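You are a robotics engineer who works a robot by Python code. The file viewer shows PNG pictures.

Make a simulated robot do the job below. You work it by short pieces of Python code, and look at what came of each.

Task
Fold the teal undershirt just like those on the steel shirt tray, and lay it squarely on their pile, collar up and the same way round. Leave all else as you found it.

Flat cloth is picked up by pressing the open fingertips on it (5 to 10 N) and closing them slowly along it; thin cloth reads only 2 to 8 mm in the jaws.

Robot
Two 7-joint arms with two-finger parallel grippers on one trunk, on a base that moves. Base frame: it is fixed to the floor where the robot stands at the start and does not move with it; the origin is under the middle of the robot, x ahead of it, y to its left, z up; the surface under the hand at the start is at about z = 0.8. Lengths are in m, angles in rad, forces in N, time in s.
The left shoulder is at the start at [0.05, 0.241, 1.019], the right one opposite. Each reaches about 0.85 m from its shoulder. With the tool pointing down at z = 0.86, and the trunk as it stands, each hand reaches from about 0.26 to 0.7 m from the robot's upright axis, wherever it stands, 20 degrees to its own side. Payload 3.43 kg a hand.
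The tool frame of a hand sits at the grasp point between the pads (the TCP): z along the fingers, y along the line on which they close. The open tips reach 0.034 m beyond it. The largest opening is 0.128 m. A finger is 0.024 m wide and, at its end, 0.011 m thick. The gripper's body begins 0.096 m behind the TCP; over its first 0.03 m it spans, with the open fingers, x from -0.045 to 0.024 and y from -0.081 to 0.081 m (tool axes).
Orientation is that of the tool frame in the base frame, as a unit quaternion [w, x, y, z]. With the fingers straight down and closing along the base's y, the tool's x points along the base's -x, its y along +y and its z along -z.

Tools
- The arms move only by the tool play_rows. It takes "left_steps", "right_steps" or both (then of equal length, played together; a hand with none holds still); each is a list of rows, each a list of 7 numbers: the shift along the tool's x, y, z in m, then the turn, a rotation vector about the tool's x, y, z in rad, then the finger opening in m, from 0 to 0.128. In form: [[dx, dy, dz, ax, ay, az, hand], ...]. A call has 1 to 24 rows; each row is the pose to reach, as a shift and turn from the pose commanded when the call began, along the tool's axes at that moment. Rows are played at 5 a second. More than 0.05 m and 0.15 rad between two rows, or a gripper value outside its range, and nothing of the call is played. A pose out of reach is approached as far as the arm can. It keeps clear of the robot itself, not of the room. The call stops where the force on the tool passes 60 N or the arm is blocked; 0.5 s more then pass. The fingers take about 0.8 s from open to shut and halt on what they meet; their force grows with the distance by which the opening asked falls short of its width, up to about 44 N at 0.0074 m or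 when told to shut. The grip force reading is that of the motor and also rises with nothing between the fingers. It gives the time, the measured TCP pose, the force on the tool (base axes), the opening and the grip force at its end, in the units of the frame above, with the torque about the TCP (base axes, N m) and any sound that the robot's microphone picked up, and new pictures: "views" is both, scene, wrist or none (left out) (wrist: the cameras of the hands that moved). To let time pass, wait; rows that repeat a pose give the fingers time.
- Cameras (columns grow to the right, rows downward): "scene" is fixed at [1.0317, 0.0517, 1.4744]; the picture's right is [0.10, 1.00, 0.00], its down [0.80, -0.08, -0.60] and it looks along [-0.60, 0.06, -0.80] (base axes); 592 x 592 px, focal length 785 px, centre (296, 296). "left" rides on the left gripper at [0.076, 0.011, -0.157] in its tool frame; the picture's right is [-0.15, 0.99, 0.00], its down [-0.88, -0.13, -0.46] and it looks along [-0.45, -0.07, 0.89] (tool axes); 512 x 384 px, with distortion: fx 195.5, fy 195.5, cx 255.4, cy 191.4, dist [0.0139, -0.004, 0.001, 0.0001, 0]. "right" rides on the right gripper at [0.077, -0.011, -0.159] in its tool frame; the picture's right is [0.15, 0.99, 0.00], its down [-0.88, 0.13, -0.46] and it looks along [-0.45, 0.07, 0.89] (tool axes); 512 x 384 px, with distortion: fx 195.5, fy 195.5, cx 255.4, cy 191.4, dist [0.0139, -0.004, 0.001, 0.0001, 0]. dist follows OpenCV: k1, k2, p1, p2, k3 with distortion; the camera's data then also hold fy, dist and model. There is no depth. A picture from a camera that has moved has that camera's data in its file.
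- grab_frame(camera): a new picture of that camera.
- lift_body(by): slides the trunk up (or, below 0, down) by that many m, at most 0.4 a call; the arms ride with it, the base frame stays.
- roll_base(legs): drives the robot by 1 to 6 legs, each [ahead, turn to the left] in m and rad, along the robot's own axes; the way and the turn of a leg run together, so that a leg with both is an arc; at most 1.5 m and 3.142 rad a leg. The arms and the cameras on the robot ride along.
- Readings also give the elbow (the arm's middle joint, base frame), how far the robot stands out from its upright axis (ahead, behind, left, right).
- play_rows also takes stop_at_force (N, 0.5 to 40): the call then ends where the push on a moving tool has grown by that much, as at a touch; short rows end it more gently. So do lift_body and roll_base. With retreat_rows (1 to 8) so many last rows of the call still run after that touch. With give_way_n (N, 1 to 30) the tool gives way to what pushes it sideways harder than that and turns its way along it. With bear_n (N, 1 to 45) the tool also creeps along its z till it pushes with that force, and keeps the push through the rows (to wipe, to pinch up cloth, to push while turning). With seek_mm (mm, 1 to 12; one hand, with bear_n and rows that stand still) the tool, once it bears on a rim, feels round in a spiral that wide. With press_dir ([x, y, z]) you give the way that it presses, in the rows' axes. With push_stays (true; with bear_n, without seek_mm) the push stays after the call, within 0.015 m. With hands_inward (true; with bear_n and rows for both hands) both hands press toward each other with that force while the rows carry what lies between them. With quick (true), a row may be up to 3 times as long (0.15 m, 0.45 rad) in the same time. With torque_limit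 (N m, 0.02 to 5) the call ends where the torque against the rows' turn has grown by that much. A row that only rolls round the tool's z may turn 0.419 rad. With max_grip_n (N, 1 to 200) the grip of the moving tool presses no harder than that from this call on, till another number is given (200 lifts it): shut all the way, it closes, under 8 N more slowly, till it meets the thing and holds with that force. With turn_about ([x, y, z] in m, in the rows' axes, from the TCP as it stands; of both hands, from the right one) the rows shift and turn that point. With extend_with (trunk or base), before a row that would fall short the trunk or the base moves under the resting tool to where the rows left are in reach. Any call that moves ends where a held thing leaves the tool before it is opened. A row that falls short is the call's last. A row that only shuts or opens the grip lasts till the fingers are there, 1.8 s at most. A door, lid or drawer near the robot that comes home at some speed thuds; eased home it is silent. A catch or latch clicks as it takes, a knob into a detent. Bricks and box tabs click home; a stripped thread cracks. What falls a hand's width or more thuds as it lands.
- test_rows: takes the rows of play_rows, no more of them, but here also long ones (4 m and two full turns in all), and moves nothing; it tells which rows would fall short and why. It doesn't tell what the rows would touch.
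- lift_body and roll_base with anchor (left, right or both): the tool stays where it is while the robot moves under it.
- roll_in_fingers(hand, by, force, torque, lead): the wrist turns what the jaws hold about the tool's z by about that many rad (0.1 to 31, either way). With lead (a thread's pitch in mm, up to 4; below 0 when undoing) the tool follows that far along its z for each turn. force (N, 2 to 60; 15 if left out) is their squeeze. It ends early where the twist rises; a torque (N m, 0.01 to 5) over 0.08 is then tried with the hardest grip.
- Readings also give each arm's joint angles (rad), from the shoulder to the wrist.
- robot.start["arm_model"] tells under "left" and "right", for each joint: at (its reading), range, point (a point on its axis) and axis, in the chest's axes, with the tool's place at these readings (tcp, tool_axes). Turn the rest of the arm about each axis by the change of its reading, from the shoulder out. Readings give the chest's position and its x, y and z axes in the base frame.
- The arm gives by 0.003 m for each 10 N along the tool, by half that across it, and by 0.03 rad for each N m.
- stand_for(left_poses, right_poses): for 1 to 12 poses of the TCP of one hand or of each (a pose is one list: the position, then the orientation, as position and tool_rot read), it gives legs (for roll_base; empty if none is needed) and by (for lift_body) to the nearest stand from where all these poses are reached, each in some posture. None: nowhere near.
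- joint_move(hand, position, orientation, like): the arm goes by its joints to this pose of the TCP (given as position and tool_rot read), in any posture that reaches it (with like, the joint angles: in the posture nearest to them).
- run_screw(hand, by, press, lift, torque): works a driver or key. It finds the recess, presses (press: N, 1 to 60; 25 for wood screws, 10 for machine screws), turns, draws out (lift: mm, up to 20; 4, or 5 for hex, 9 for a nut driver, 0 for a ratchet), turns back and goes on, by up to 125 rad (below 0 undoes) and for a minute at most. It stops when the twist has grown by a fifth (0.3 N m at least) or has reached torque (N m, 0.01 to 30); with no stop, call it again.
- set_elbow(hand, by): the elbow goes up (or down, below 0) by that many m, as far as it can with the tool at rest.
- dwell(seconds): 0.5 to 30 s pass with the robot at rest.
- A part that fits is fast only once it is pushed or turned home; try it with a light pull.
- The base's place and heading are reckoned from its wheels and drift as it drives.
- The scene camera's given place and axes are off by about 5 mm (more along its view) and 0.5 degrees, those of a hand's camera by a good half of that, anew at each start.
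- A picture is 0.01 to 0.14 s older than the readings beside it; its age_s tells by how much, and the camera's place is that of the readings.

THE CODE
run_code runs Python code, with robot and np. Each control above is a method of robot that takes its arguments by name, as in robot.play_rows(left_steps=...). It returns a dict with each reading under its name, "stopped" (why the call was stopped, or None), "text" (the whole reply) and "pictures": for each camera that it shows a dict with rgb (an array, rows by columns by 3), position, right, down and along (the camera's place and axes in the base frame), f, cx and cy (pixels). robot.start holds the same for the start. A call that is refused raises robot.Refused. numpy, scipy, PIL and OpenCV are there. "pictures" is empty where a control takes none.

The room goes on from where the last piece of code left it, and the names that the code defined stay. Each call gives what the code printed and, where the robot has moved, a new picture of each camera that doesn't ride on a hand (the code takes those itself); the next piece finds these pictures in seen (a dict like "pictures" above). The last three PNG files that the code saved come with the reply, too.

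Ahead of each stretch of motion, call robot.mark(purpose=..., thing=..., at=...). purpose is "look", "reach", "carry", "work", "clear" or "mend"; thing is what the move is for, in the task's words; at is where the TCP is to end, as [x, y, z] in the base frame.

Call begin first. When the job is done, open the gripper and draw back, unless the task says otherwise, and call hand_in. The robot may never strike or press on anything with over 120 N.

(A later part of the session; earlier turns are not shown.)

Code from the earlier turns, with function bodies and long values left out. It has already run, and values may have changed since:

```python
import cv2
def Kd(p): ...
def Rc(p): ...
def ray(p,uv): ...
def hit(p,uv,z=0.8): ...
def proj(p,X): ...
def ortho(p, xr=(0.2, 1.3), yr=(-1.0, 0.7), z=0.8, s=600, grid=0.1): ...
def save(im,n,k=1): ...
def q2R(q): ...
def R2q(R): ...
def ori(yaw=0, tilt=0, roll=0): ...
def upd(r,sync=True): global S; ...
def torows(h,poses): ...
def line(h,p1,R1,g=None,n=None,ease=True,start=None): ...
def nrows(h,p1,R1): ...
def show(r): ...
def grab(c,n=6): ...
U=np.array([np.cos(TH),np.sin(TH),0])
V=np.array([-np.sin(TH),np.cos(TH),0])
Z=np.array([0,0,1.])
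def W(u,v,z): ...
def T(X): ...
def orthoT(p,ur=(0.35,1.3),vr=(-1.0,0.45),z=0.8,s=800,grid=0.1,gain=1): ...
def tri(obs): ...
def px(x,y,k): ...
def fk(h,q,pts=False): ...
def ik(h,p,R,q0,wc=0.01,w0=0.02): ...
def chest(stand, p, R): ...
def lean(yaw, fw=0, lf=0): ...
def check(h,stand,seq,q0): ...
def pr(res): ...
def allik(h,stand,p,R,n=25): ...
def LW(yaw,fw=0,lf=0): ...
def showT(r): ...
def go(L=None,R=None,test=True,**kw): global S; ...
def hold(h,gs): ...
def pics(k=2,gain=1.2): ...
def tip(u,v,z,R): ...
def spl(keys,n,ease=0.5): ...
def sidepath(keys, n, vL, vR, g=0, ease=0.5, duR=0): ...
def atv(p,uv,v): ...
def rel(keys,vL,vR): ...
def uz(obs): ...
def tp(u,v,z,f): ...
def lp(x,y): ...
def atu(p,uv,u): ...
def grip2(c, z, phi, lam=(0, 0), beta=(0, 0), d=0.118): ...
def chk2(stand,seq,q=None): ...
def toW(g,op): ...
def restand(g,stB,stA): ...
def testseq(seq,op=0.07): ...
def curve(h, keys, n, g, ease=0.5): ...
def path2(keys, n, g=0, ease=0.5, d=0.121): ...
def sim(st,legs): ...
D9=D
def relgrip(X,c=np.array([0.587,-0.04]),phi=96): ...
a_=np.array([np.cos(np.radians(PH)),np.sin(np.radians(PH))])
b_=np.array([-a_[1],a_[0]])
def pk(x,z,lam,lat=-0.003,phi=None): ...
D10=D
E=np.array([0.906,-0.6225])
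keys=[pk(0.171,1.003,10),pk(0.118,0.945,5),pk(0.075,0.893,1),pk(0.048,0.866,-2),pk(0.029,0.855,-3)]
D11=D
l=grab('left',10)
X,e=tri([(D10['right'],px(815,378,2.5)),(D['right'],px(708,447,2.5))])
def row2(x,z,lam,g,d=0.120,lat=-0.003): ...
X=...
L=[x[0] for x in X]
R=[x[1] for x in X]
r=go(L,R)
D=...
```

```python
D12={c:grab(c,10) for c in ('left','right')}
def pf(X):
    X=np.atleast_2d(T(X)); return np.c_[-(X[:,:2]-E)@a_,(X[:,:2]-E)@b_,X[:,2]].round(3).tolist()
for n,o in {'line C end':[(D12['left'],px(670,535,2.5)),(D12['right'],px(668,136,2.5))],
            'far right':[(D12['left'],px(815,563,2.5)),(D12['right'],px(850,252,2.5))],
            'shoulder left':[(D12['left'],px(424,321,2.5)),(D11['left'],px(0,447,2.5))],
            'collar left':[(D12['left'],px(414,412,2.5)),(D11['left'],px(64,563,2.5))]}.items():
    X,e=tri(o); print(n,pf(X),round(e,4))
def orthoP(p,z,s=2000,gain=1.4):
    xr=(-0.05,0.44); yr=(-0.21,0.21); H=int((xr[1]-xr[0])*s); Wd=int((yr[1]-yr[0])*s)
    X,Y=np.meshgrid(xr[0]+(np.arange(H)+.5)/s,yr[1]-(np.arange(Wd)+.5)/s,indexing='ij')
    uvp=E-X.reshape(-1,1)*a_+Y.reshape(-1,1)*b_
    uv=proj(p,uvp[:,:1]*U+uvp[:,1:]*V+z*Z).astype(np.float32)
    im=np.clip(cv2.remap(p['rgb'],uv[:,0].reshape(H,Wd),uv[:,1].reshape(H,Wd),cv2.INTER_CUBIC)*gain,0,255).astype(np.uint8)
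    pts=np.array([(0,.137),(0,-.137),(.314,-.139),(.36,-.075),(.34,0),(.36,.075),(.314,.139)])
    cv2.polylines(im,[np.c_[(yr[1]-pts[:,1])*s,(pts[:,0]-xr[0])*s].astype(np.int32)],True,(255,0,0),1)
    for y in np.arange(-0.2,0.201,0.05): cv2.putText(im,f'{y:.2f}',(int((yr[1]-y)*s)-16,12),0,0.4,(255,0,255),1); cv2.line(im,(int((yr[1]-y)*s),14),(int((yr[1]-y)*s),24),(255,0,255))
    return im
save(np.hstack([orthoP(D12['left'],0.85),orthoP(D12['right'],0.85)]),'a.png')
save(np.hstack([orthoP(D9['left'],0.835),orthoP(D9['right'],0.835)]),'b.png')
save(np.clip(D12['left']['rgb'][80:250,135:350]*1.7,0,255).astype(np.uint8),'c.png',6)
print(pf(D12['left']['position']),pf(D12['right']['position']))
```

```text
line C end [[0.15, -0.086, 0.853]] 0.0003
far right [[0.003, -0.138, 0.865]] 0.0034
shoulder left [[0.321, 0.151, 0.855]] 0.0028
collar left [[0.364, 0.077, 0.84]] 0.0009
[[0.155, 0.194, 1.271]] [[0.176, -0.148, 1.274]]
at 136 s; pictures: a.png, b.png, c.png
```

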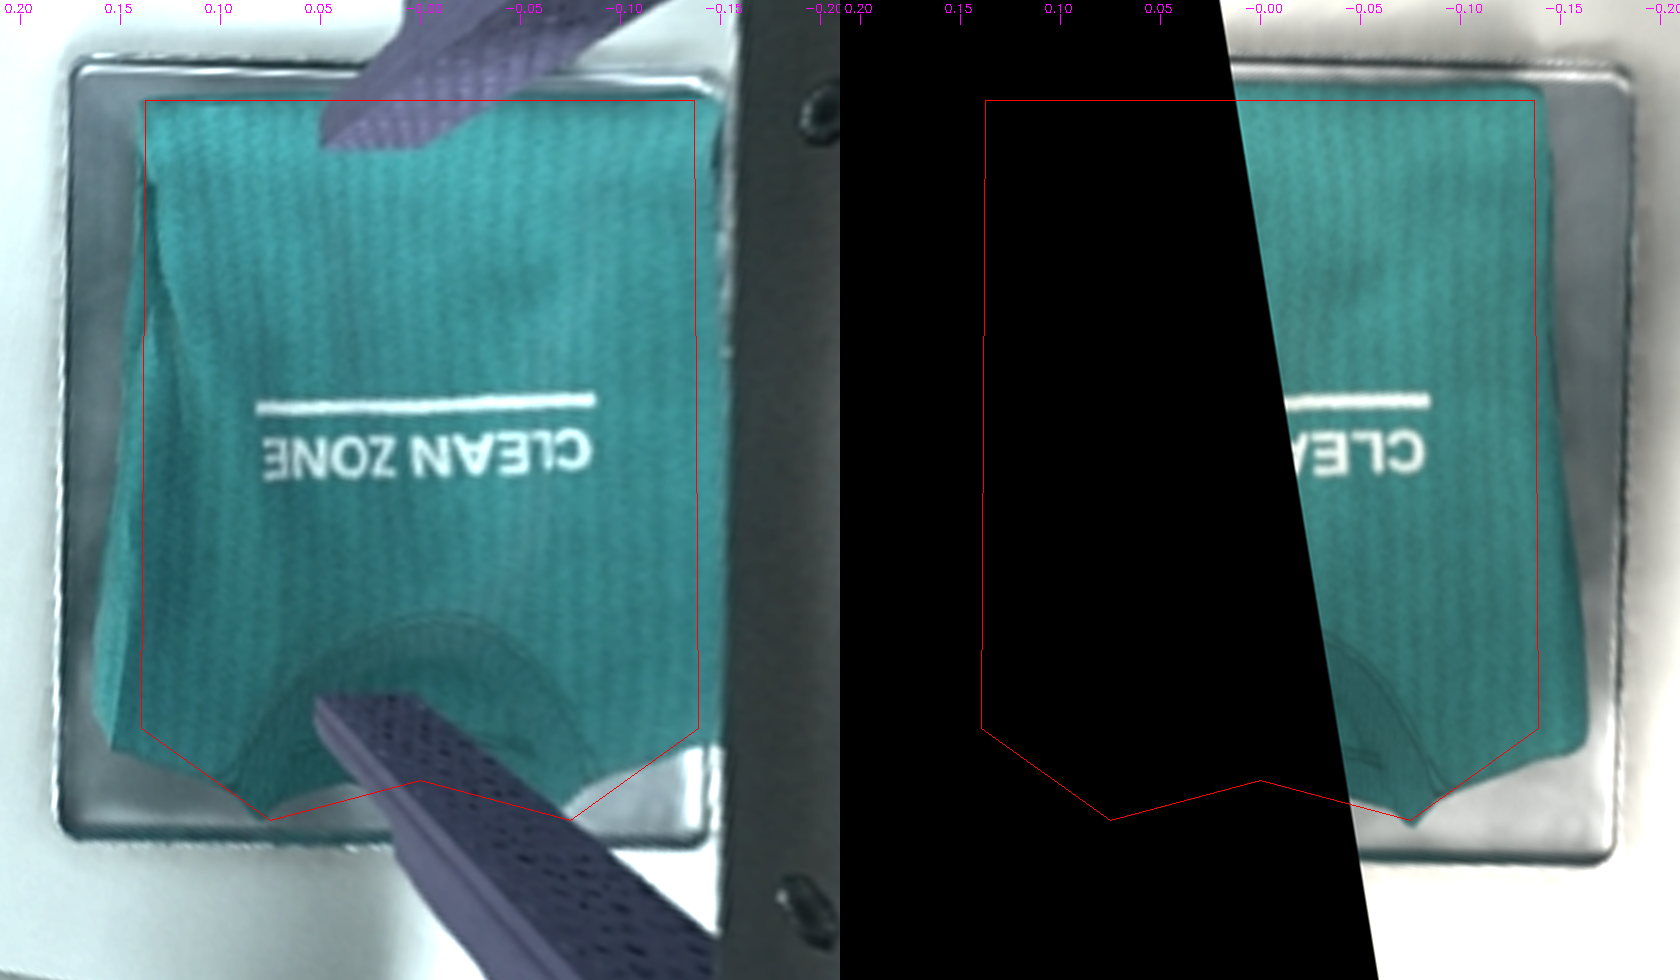

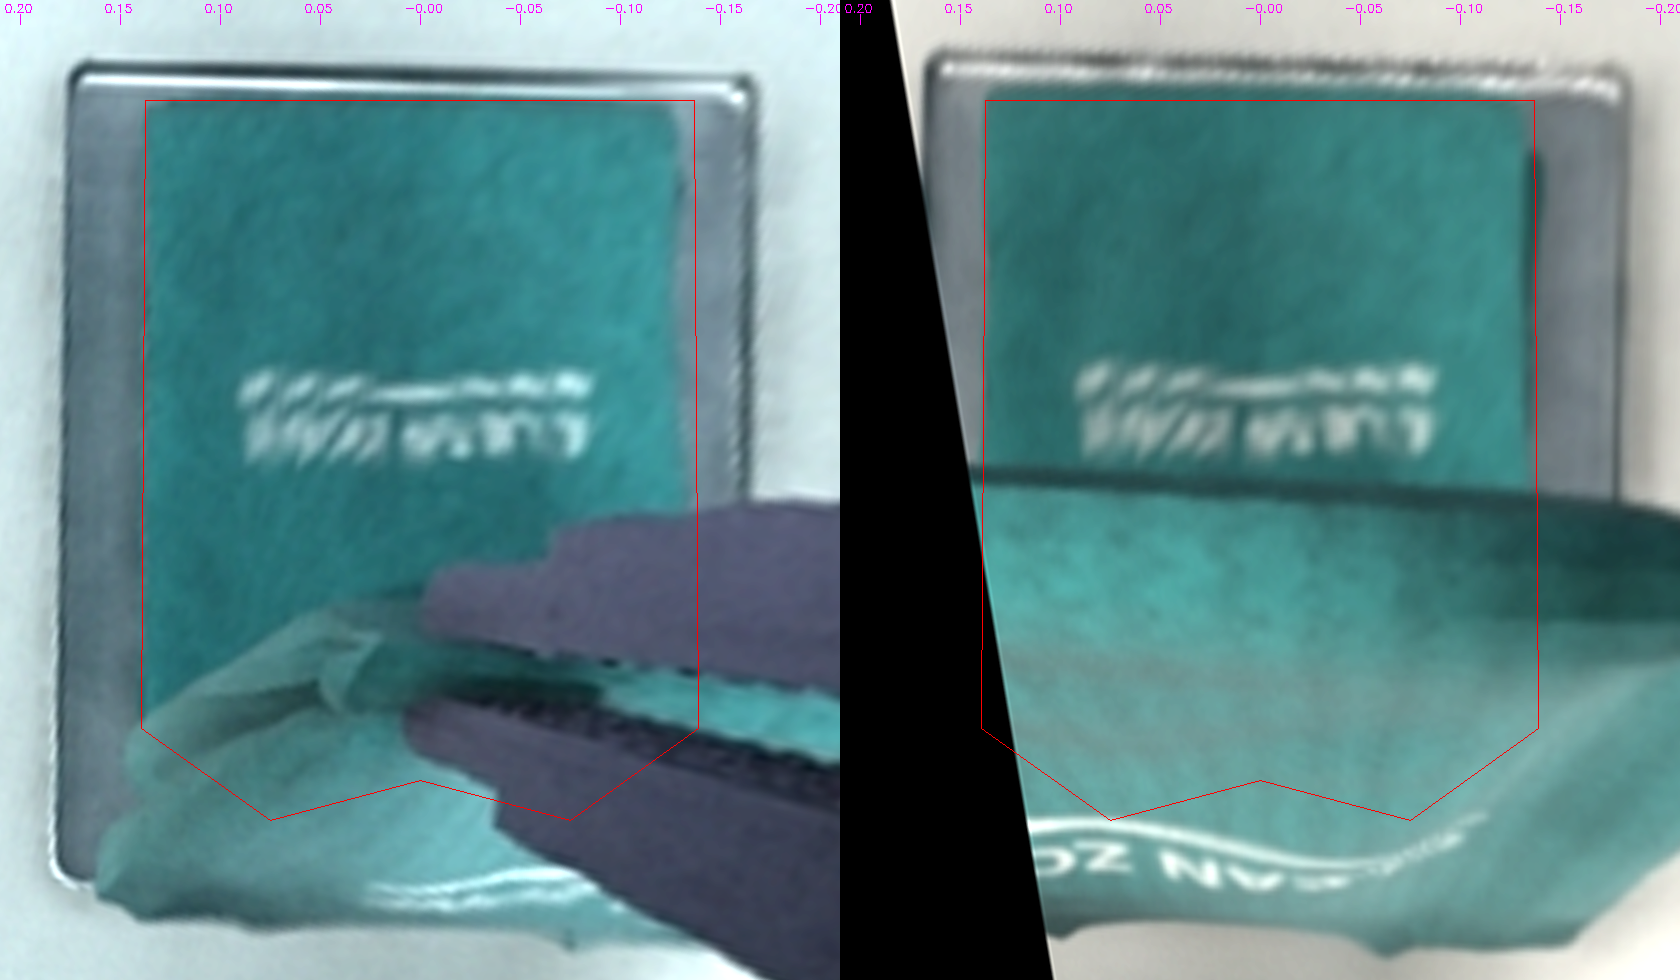

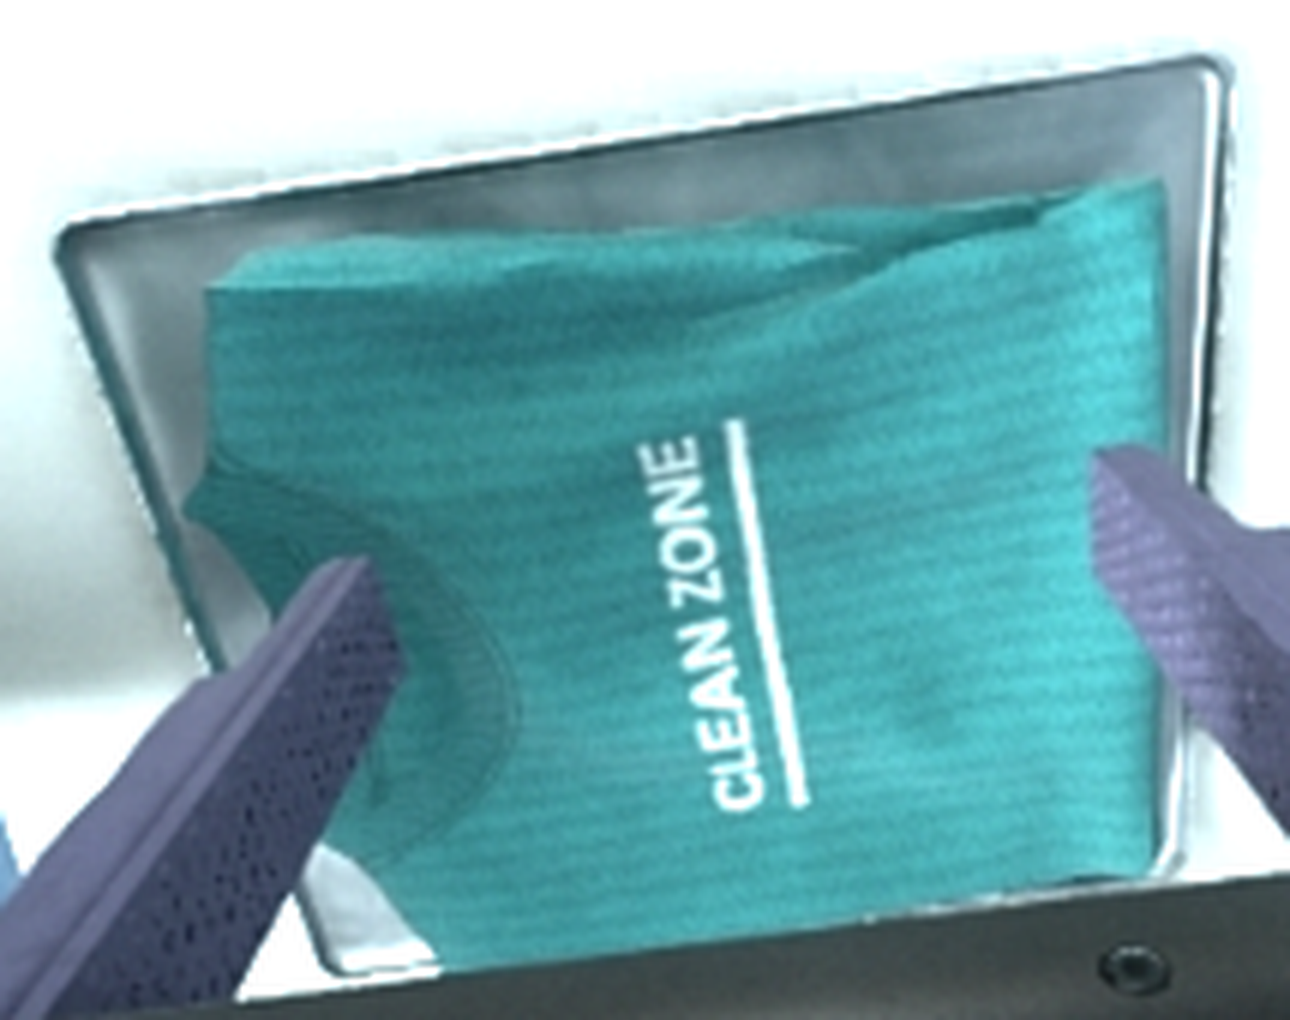

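```python
def pat(x,lat,z,g=0.07,dl=0.0):
    k=pk(x,z,0,dl); return toW(grip2(k[:2],k[2],k[3],(0,0),(0,0),lat),g)
k1=pat(0.25,0.192,0.93); k2=pat(0.255,0.19,0.845); k3=pat(0.255,0.185,0.834)
L=curve('left',[k1[0][:2],k2[0][:2],k3[0][:2]],12,0.07); R=curve('right',[k1[1][:2],k2[1][:2],k3[1][:2]],12,0.07)
X=[pat(0.255,l,z) for l,z in [(0.180,0.833),(0.174,0.833),(0.168,0.833),(0.163,0.833),(0.158,0.835),(0.154,0.839),(0.151,0.843),(0.148,0.845)]]
L+=[x[0] for x in X]; R+=[x[1] for x in X]
robot.mark(purpose='work',thing='teal undershirt, square its side folds with the pile',at=list(L[-1][0]))
r=go(L,R)
if r:
    D=pics(2.5,1.5)
    save(np.hstack([orthoP(D['left'],0.855,1500),orthoP(D['right'],0.855,1500)]),'a.png')
```

```text
stopped None t 140.1
left [ 0.6298 -0.5179  0.88  ] z [-0.  0. -1.] y [ 0.99  0.16 -0.  ] F [0.2 3.3 2.9] w 0.0698 0.1 [1.712, 0.529, -2.002, 2.049, 1.518, -1.201, 0.019]
right [ 0.6791 -0.8118  0.8799] z [ 0. -0. -1.] y [0.99 0.17 0.  ] F [ 0.3 -0.4  3.8] w 0.0702 0.0 [1.602, 0.824, -1.883, 2.046, -1.693, 1.307, -0.429]
at 140 s; pictures: scene, left.png, right.png, a.png
```

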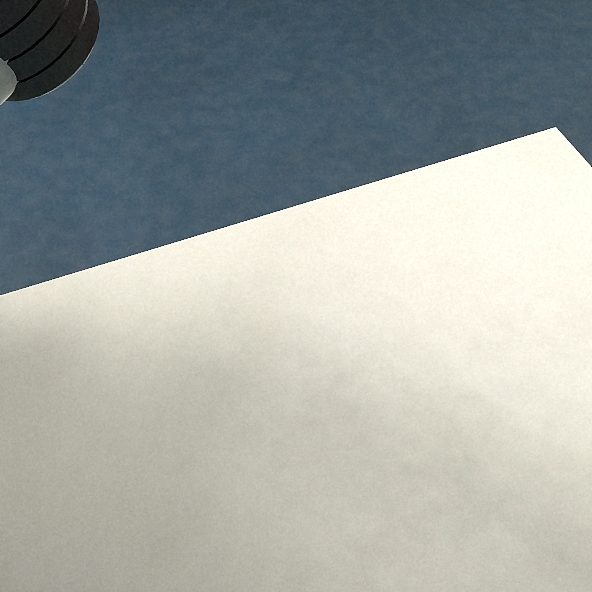

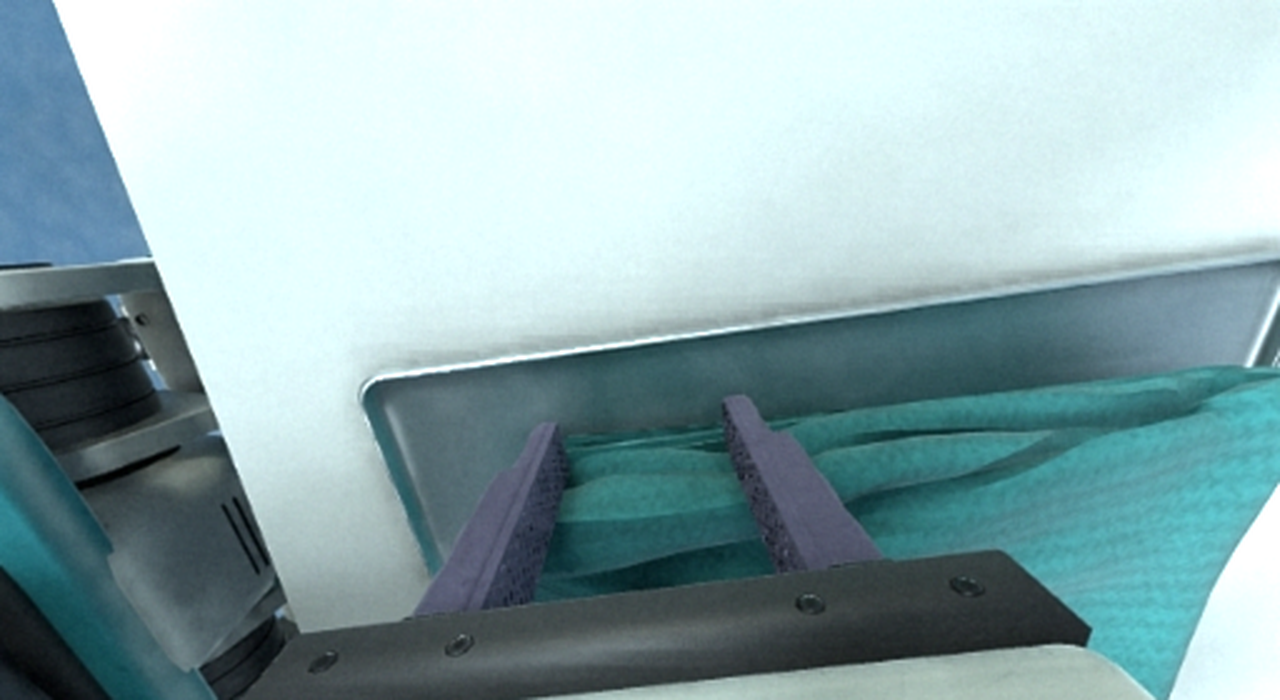

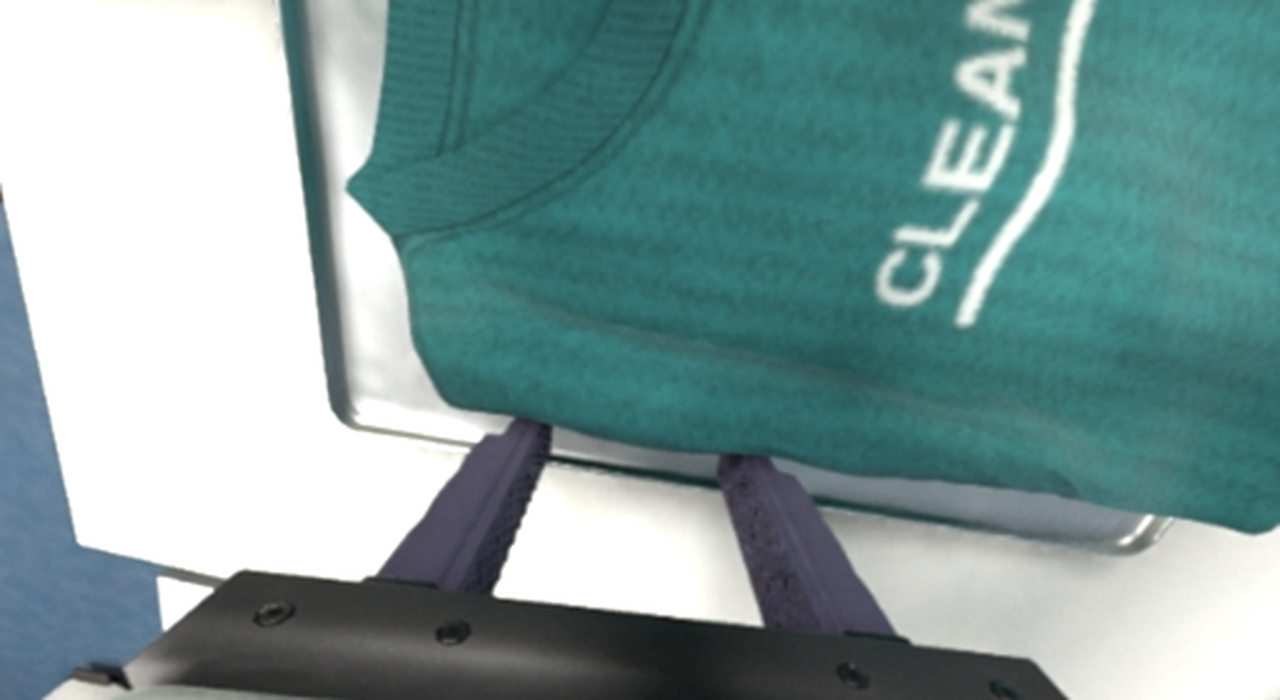

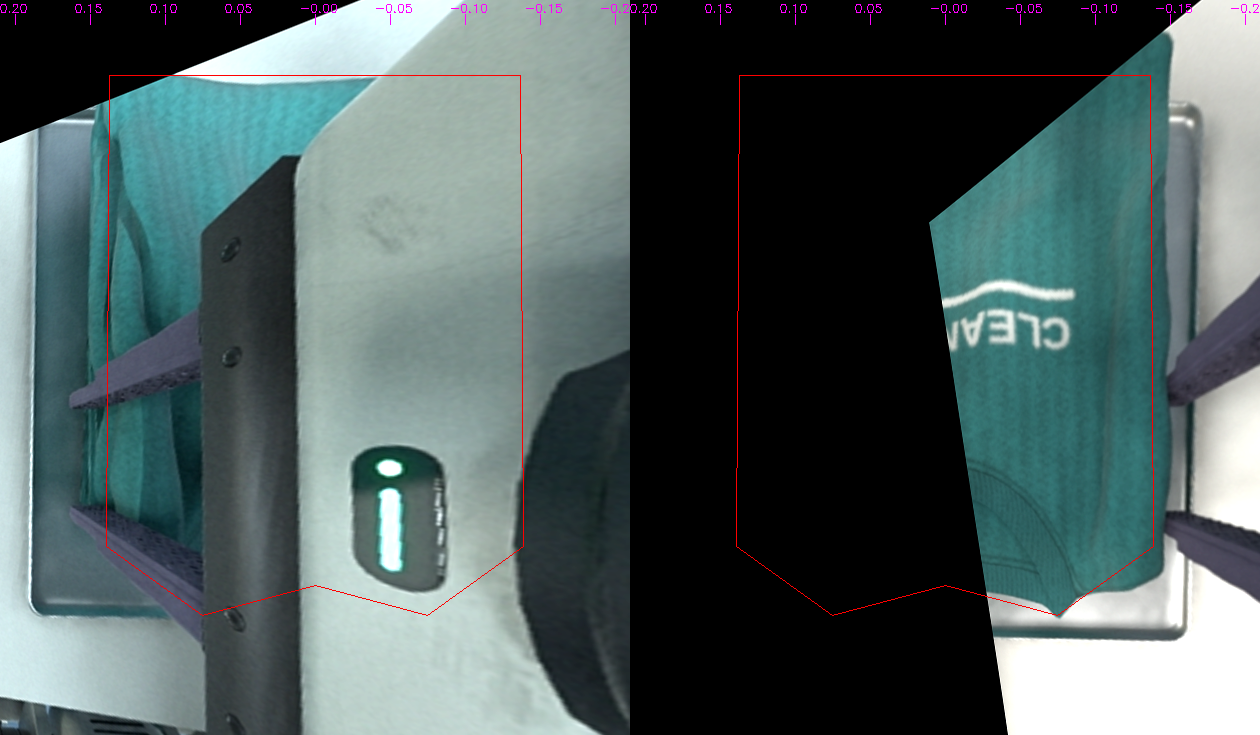

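```python
X=[pat(0.255,l,z) for l,z in [(0.153,0.847),(0.162,0.849),(0.173,0.852),(0.183,0.862),(0.188,0.885)]]
end=row2(0.19,1.08,2,0.128,0.17,-0.035)
L=[x[0] for x in X]; R=[x[1] for x in X]
L+=line('left',end[0][0],end[0][1],0.128,n=7,start=L[-1][:2]); R+=line('right',end[1][0],end[1][1],0.128,n=7,start=R[-1][:2])
robot.mark(purpose='clear',thing='teal undershirt on the pile',at=list(L[-1][0]))
r=go(L,R)
if r:
    D13={c:grab(c,10) for c in ('left','right')}
    save(np.hstack([orthoP(D13['left'],0.85),orthoP(D13['right'],0.85)]),'a.png')
    save(np.clip(D13['left']['rgb'][80:250,135:370]*1.7,0,255).astype(np.uint8),'b.png',6)
    save(np.clip(D13['right']['rgb'][0:160,130:410]*1.5,0,255).astype(np.uint8),'c.png',5)
```

```text
stopped None t 143.5
left [ 0.6944 -0.5209  1.1142] z [ 0.03  0.   -1.  ] y [0.99 0.17 0.03] F [ 0.3  0.1 -2.1] w 0.128 0.0 [2.084, 0.499, -1.716, 1.738, 1.997, -1.593, -0.267]
right [ 0.7512 -0.8567  1.1144] z [ 0.03  0.01 -1.  ] y [0.99 0.17 0.03] F [-1.3  4.9  0.9] w 0.1277 0.0 [1.981, 0.843, -1.627, 1.716, -1.281, 1.752, -0.771]
at 144 s; pictures: scene, a.png, b.png, c.png
```

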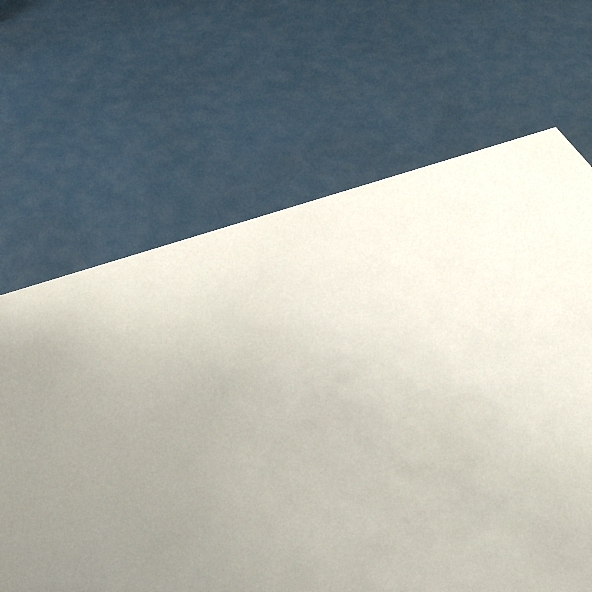

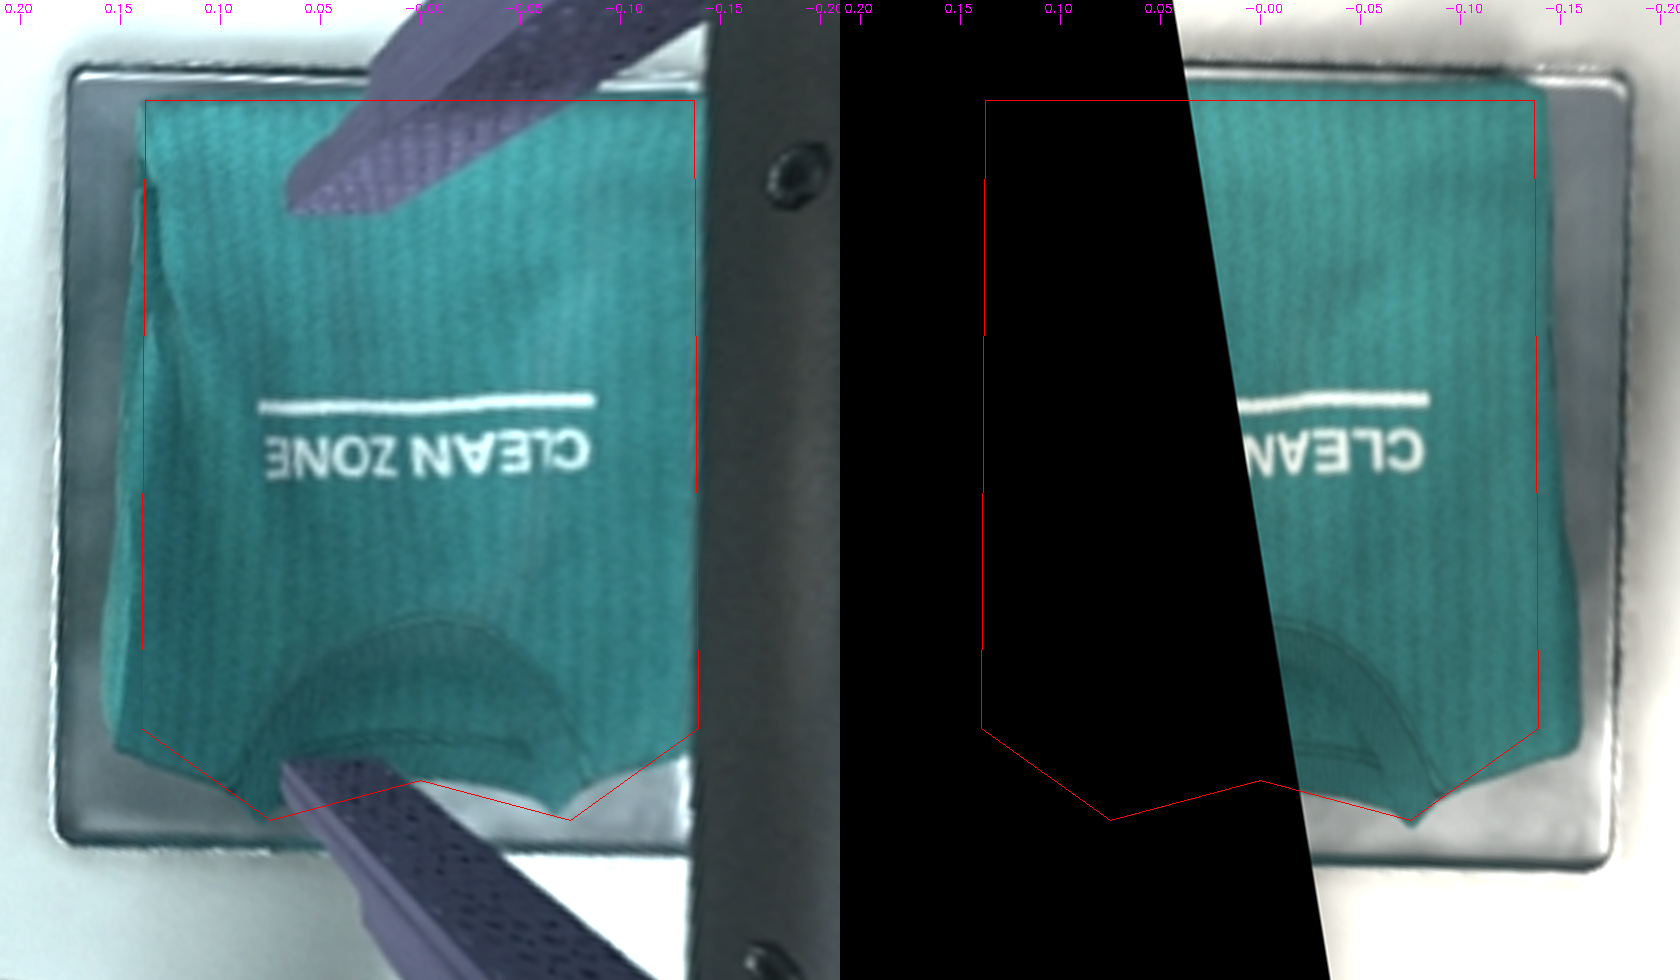

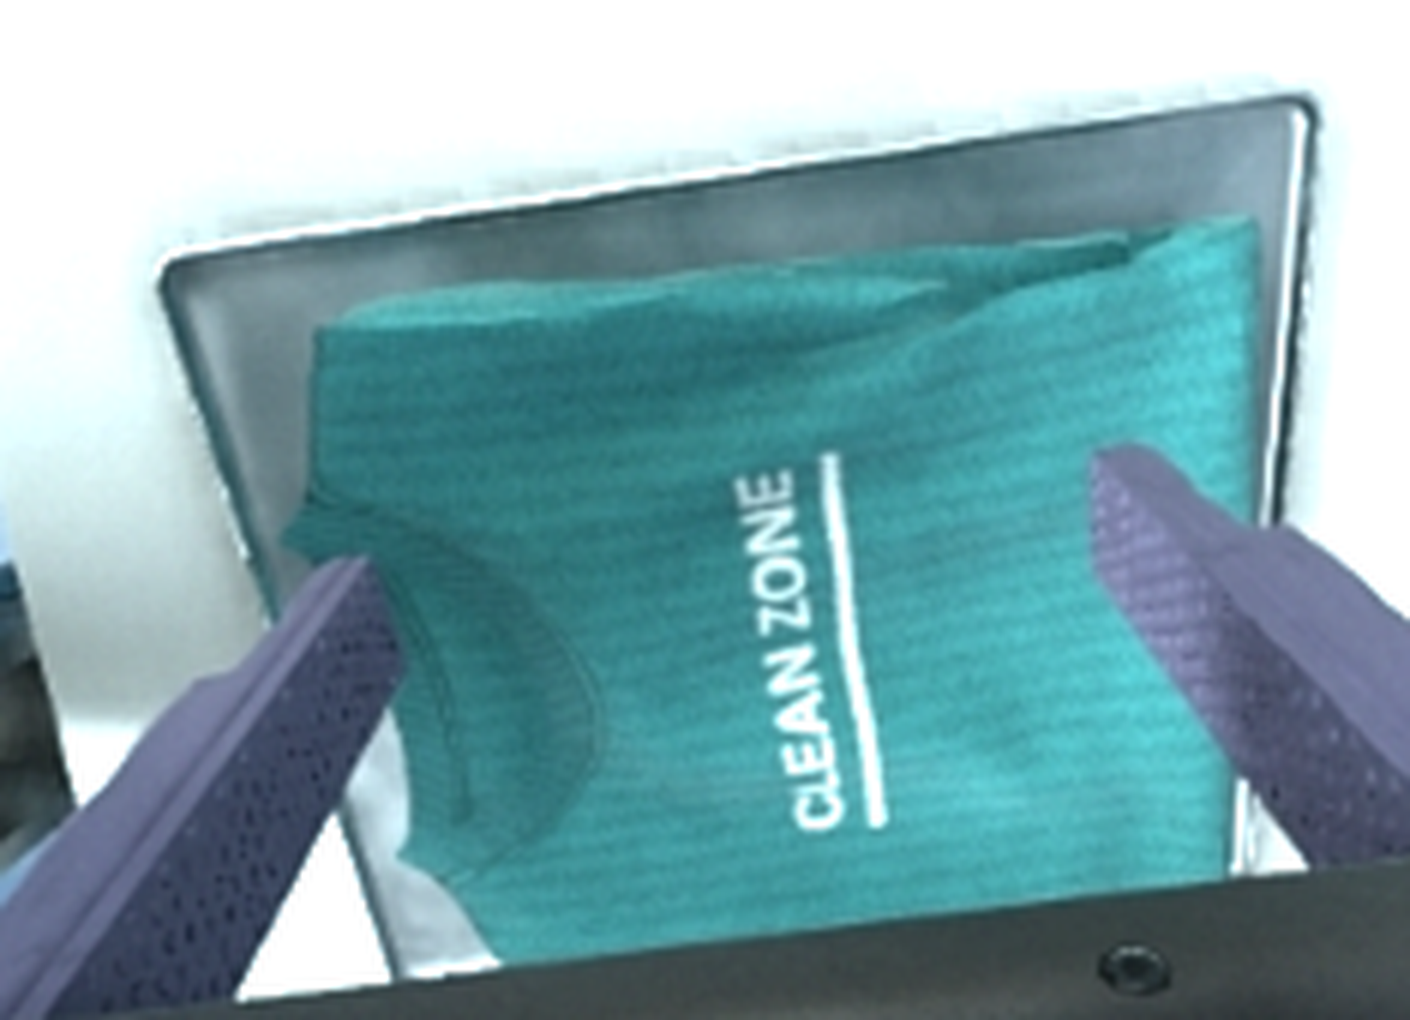

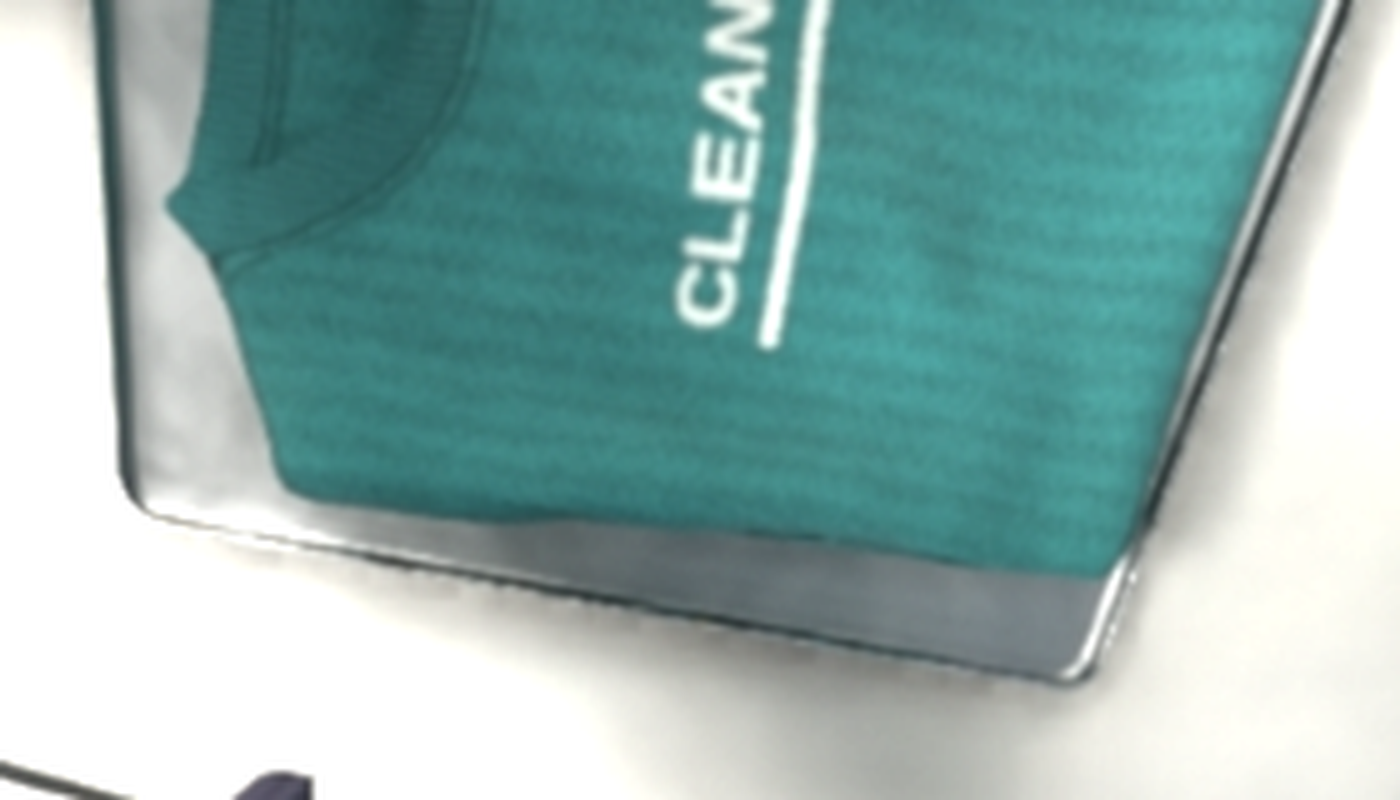

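Request:
hand_in()

```text
Handed in.
```

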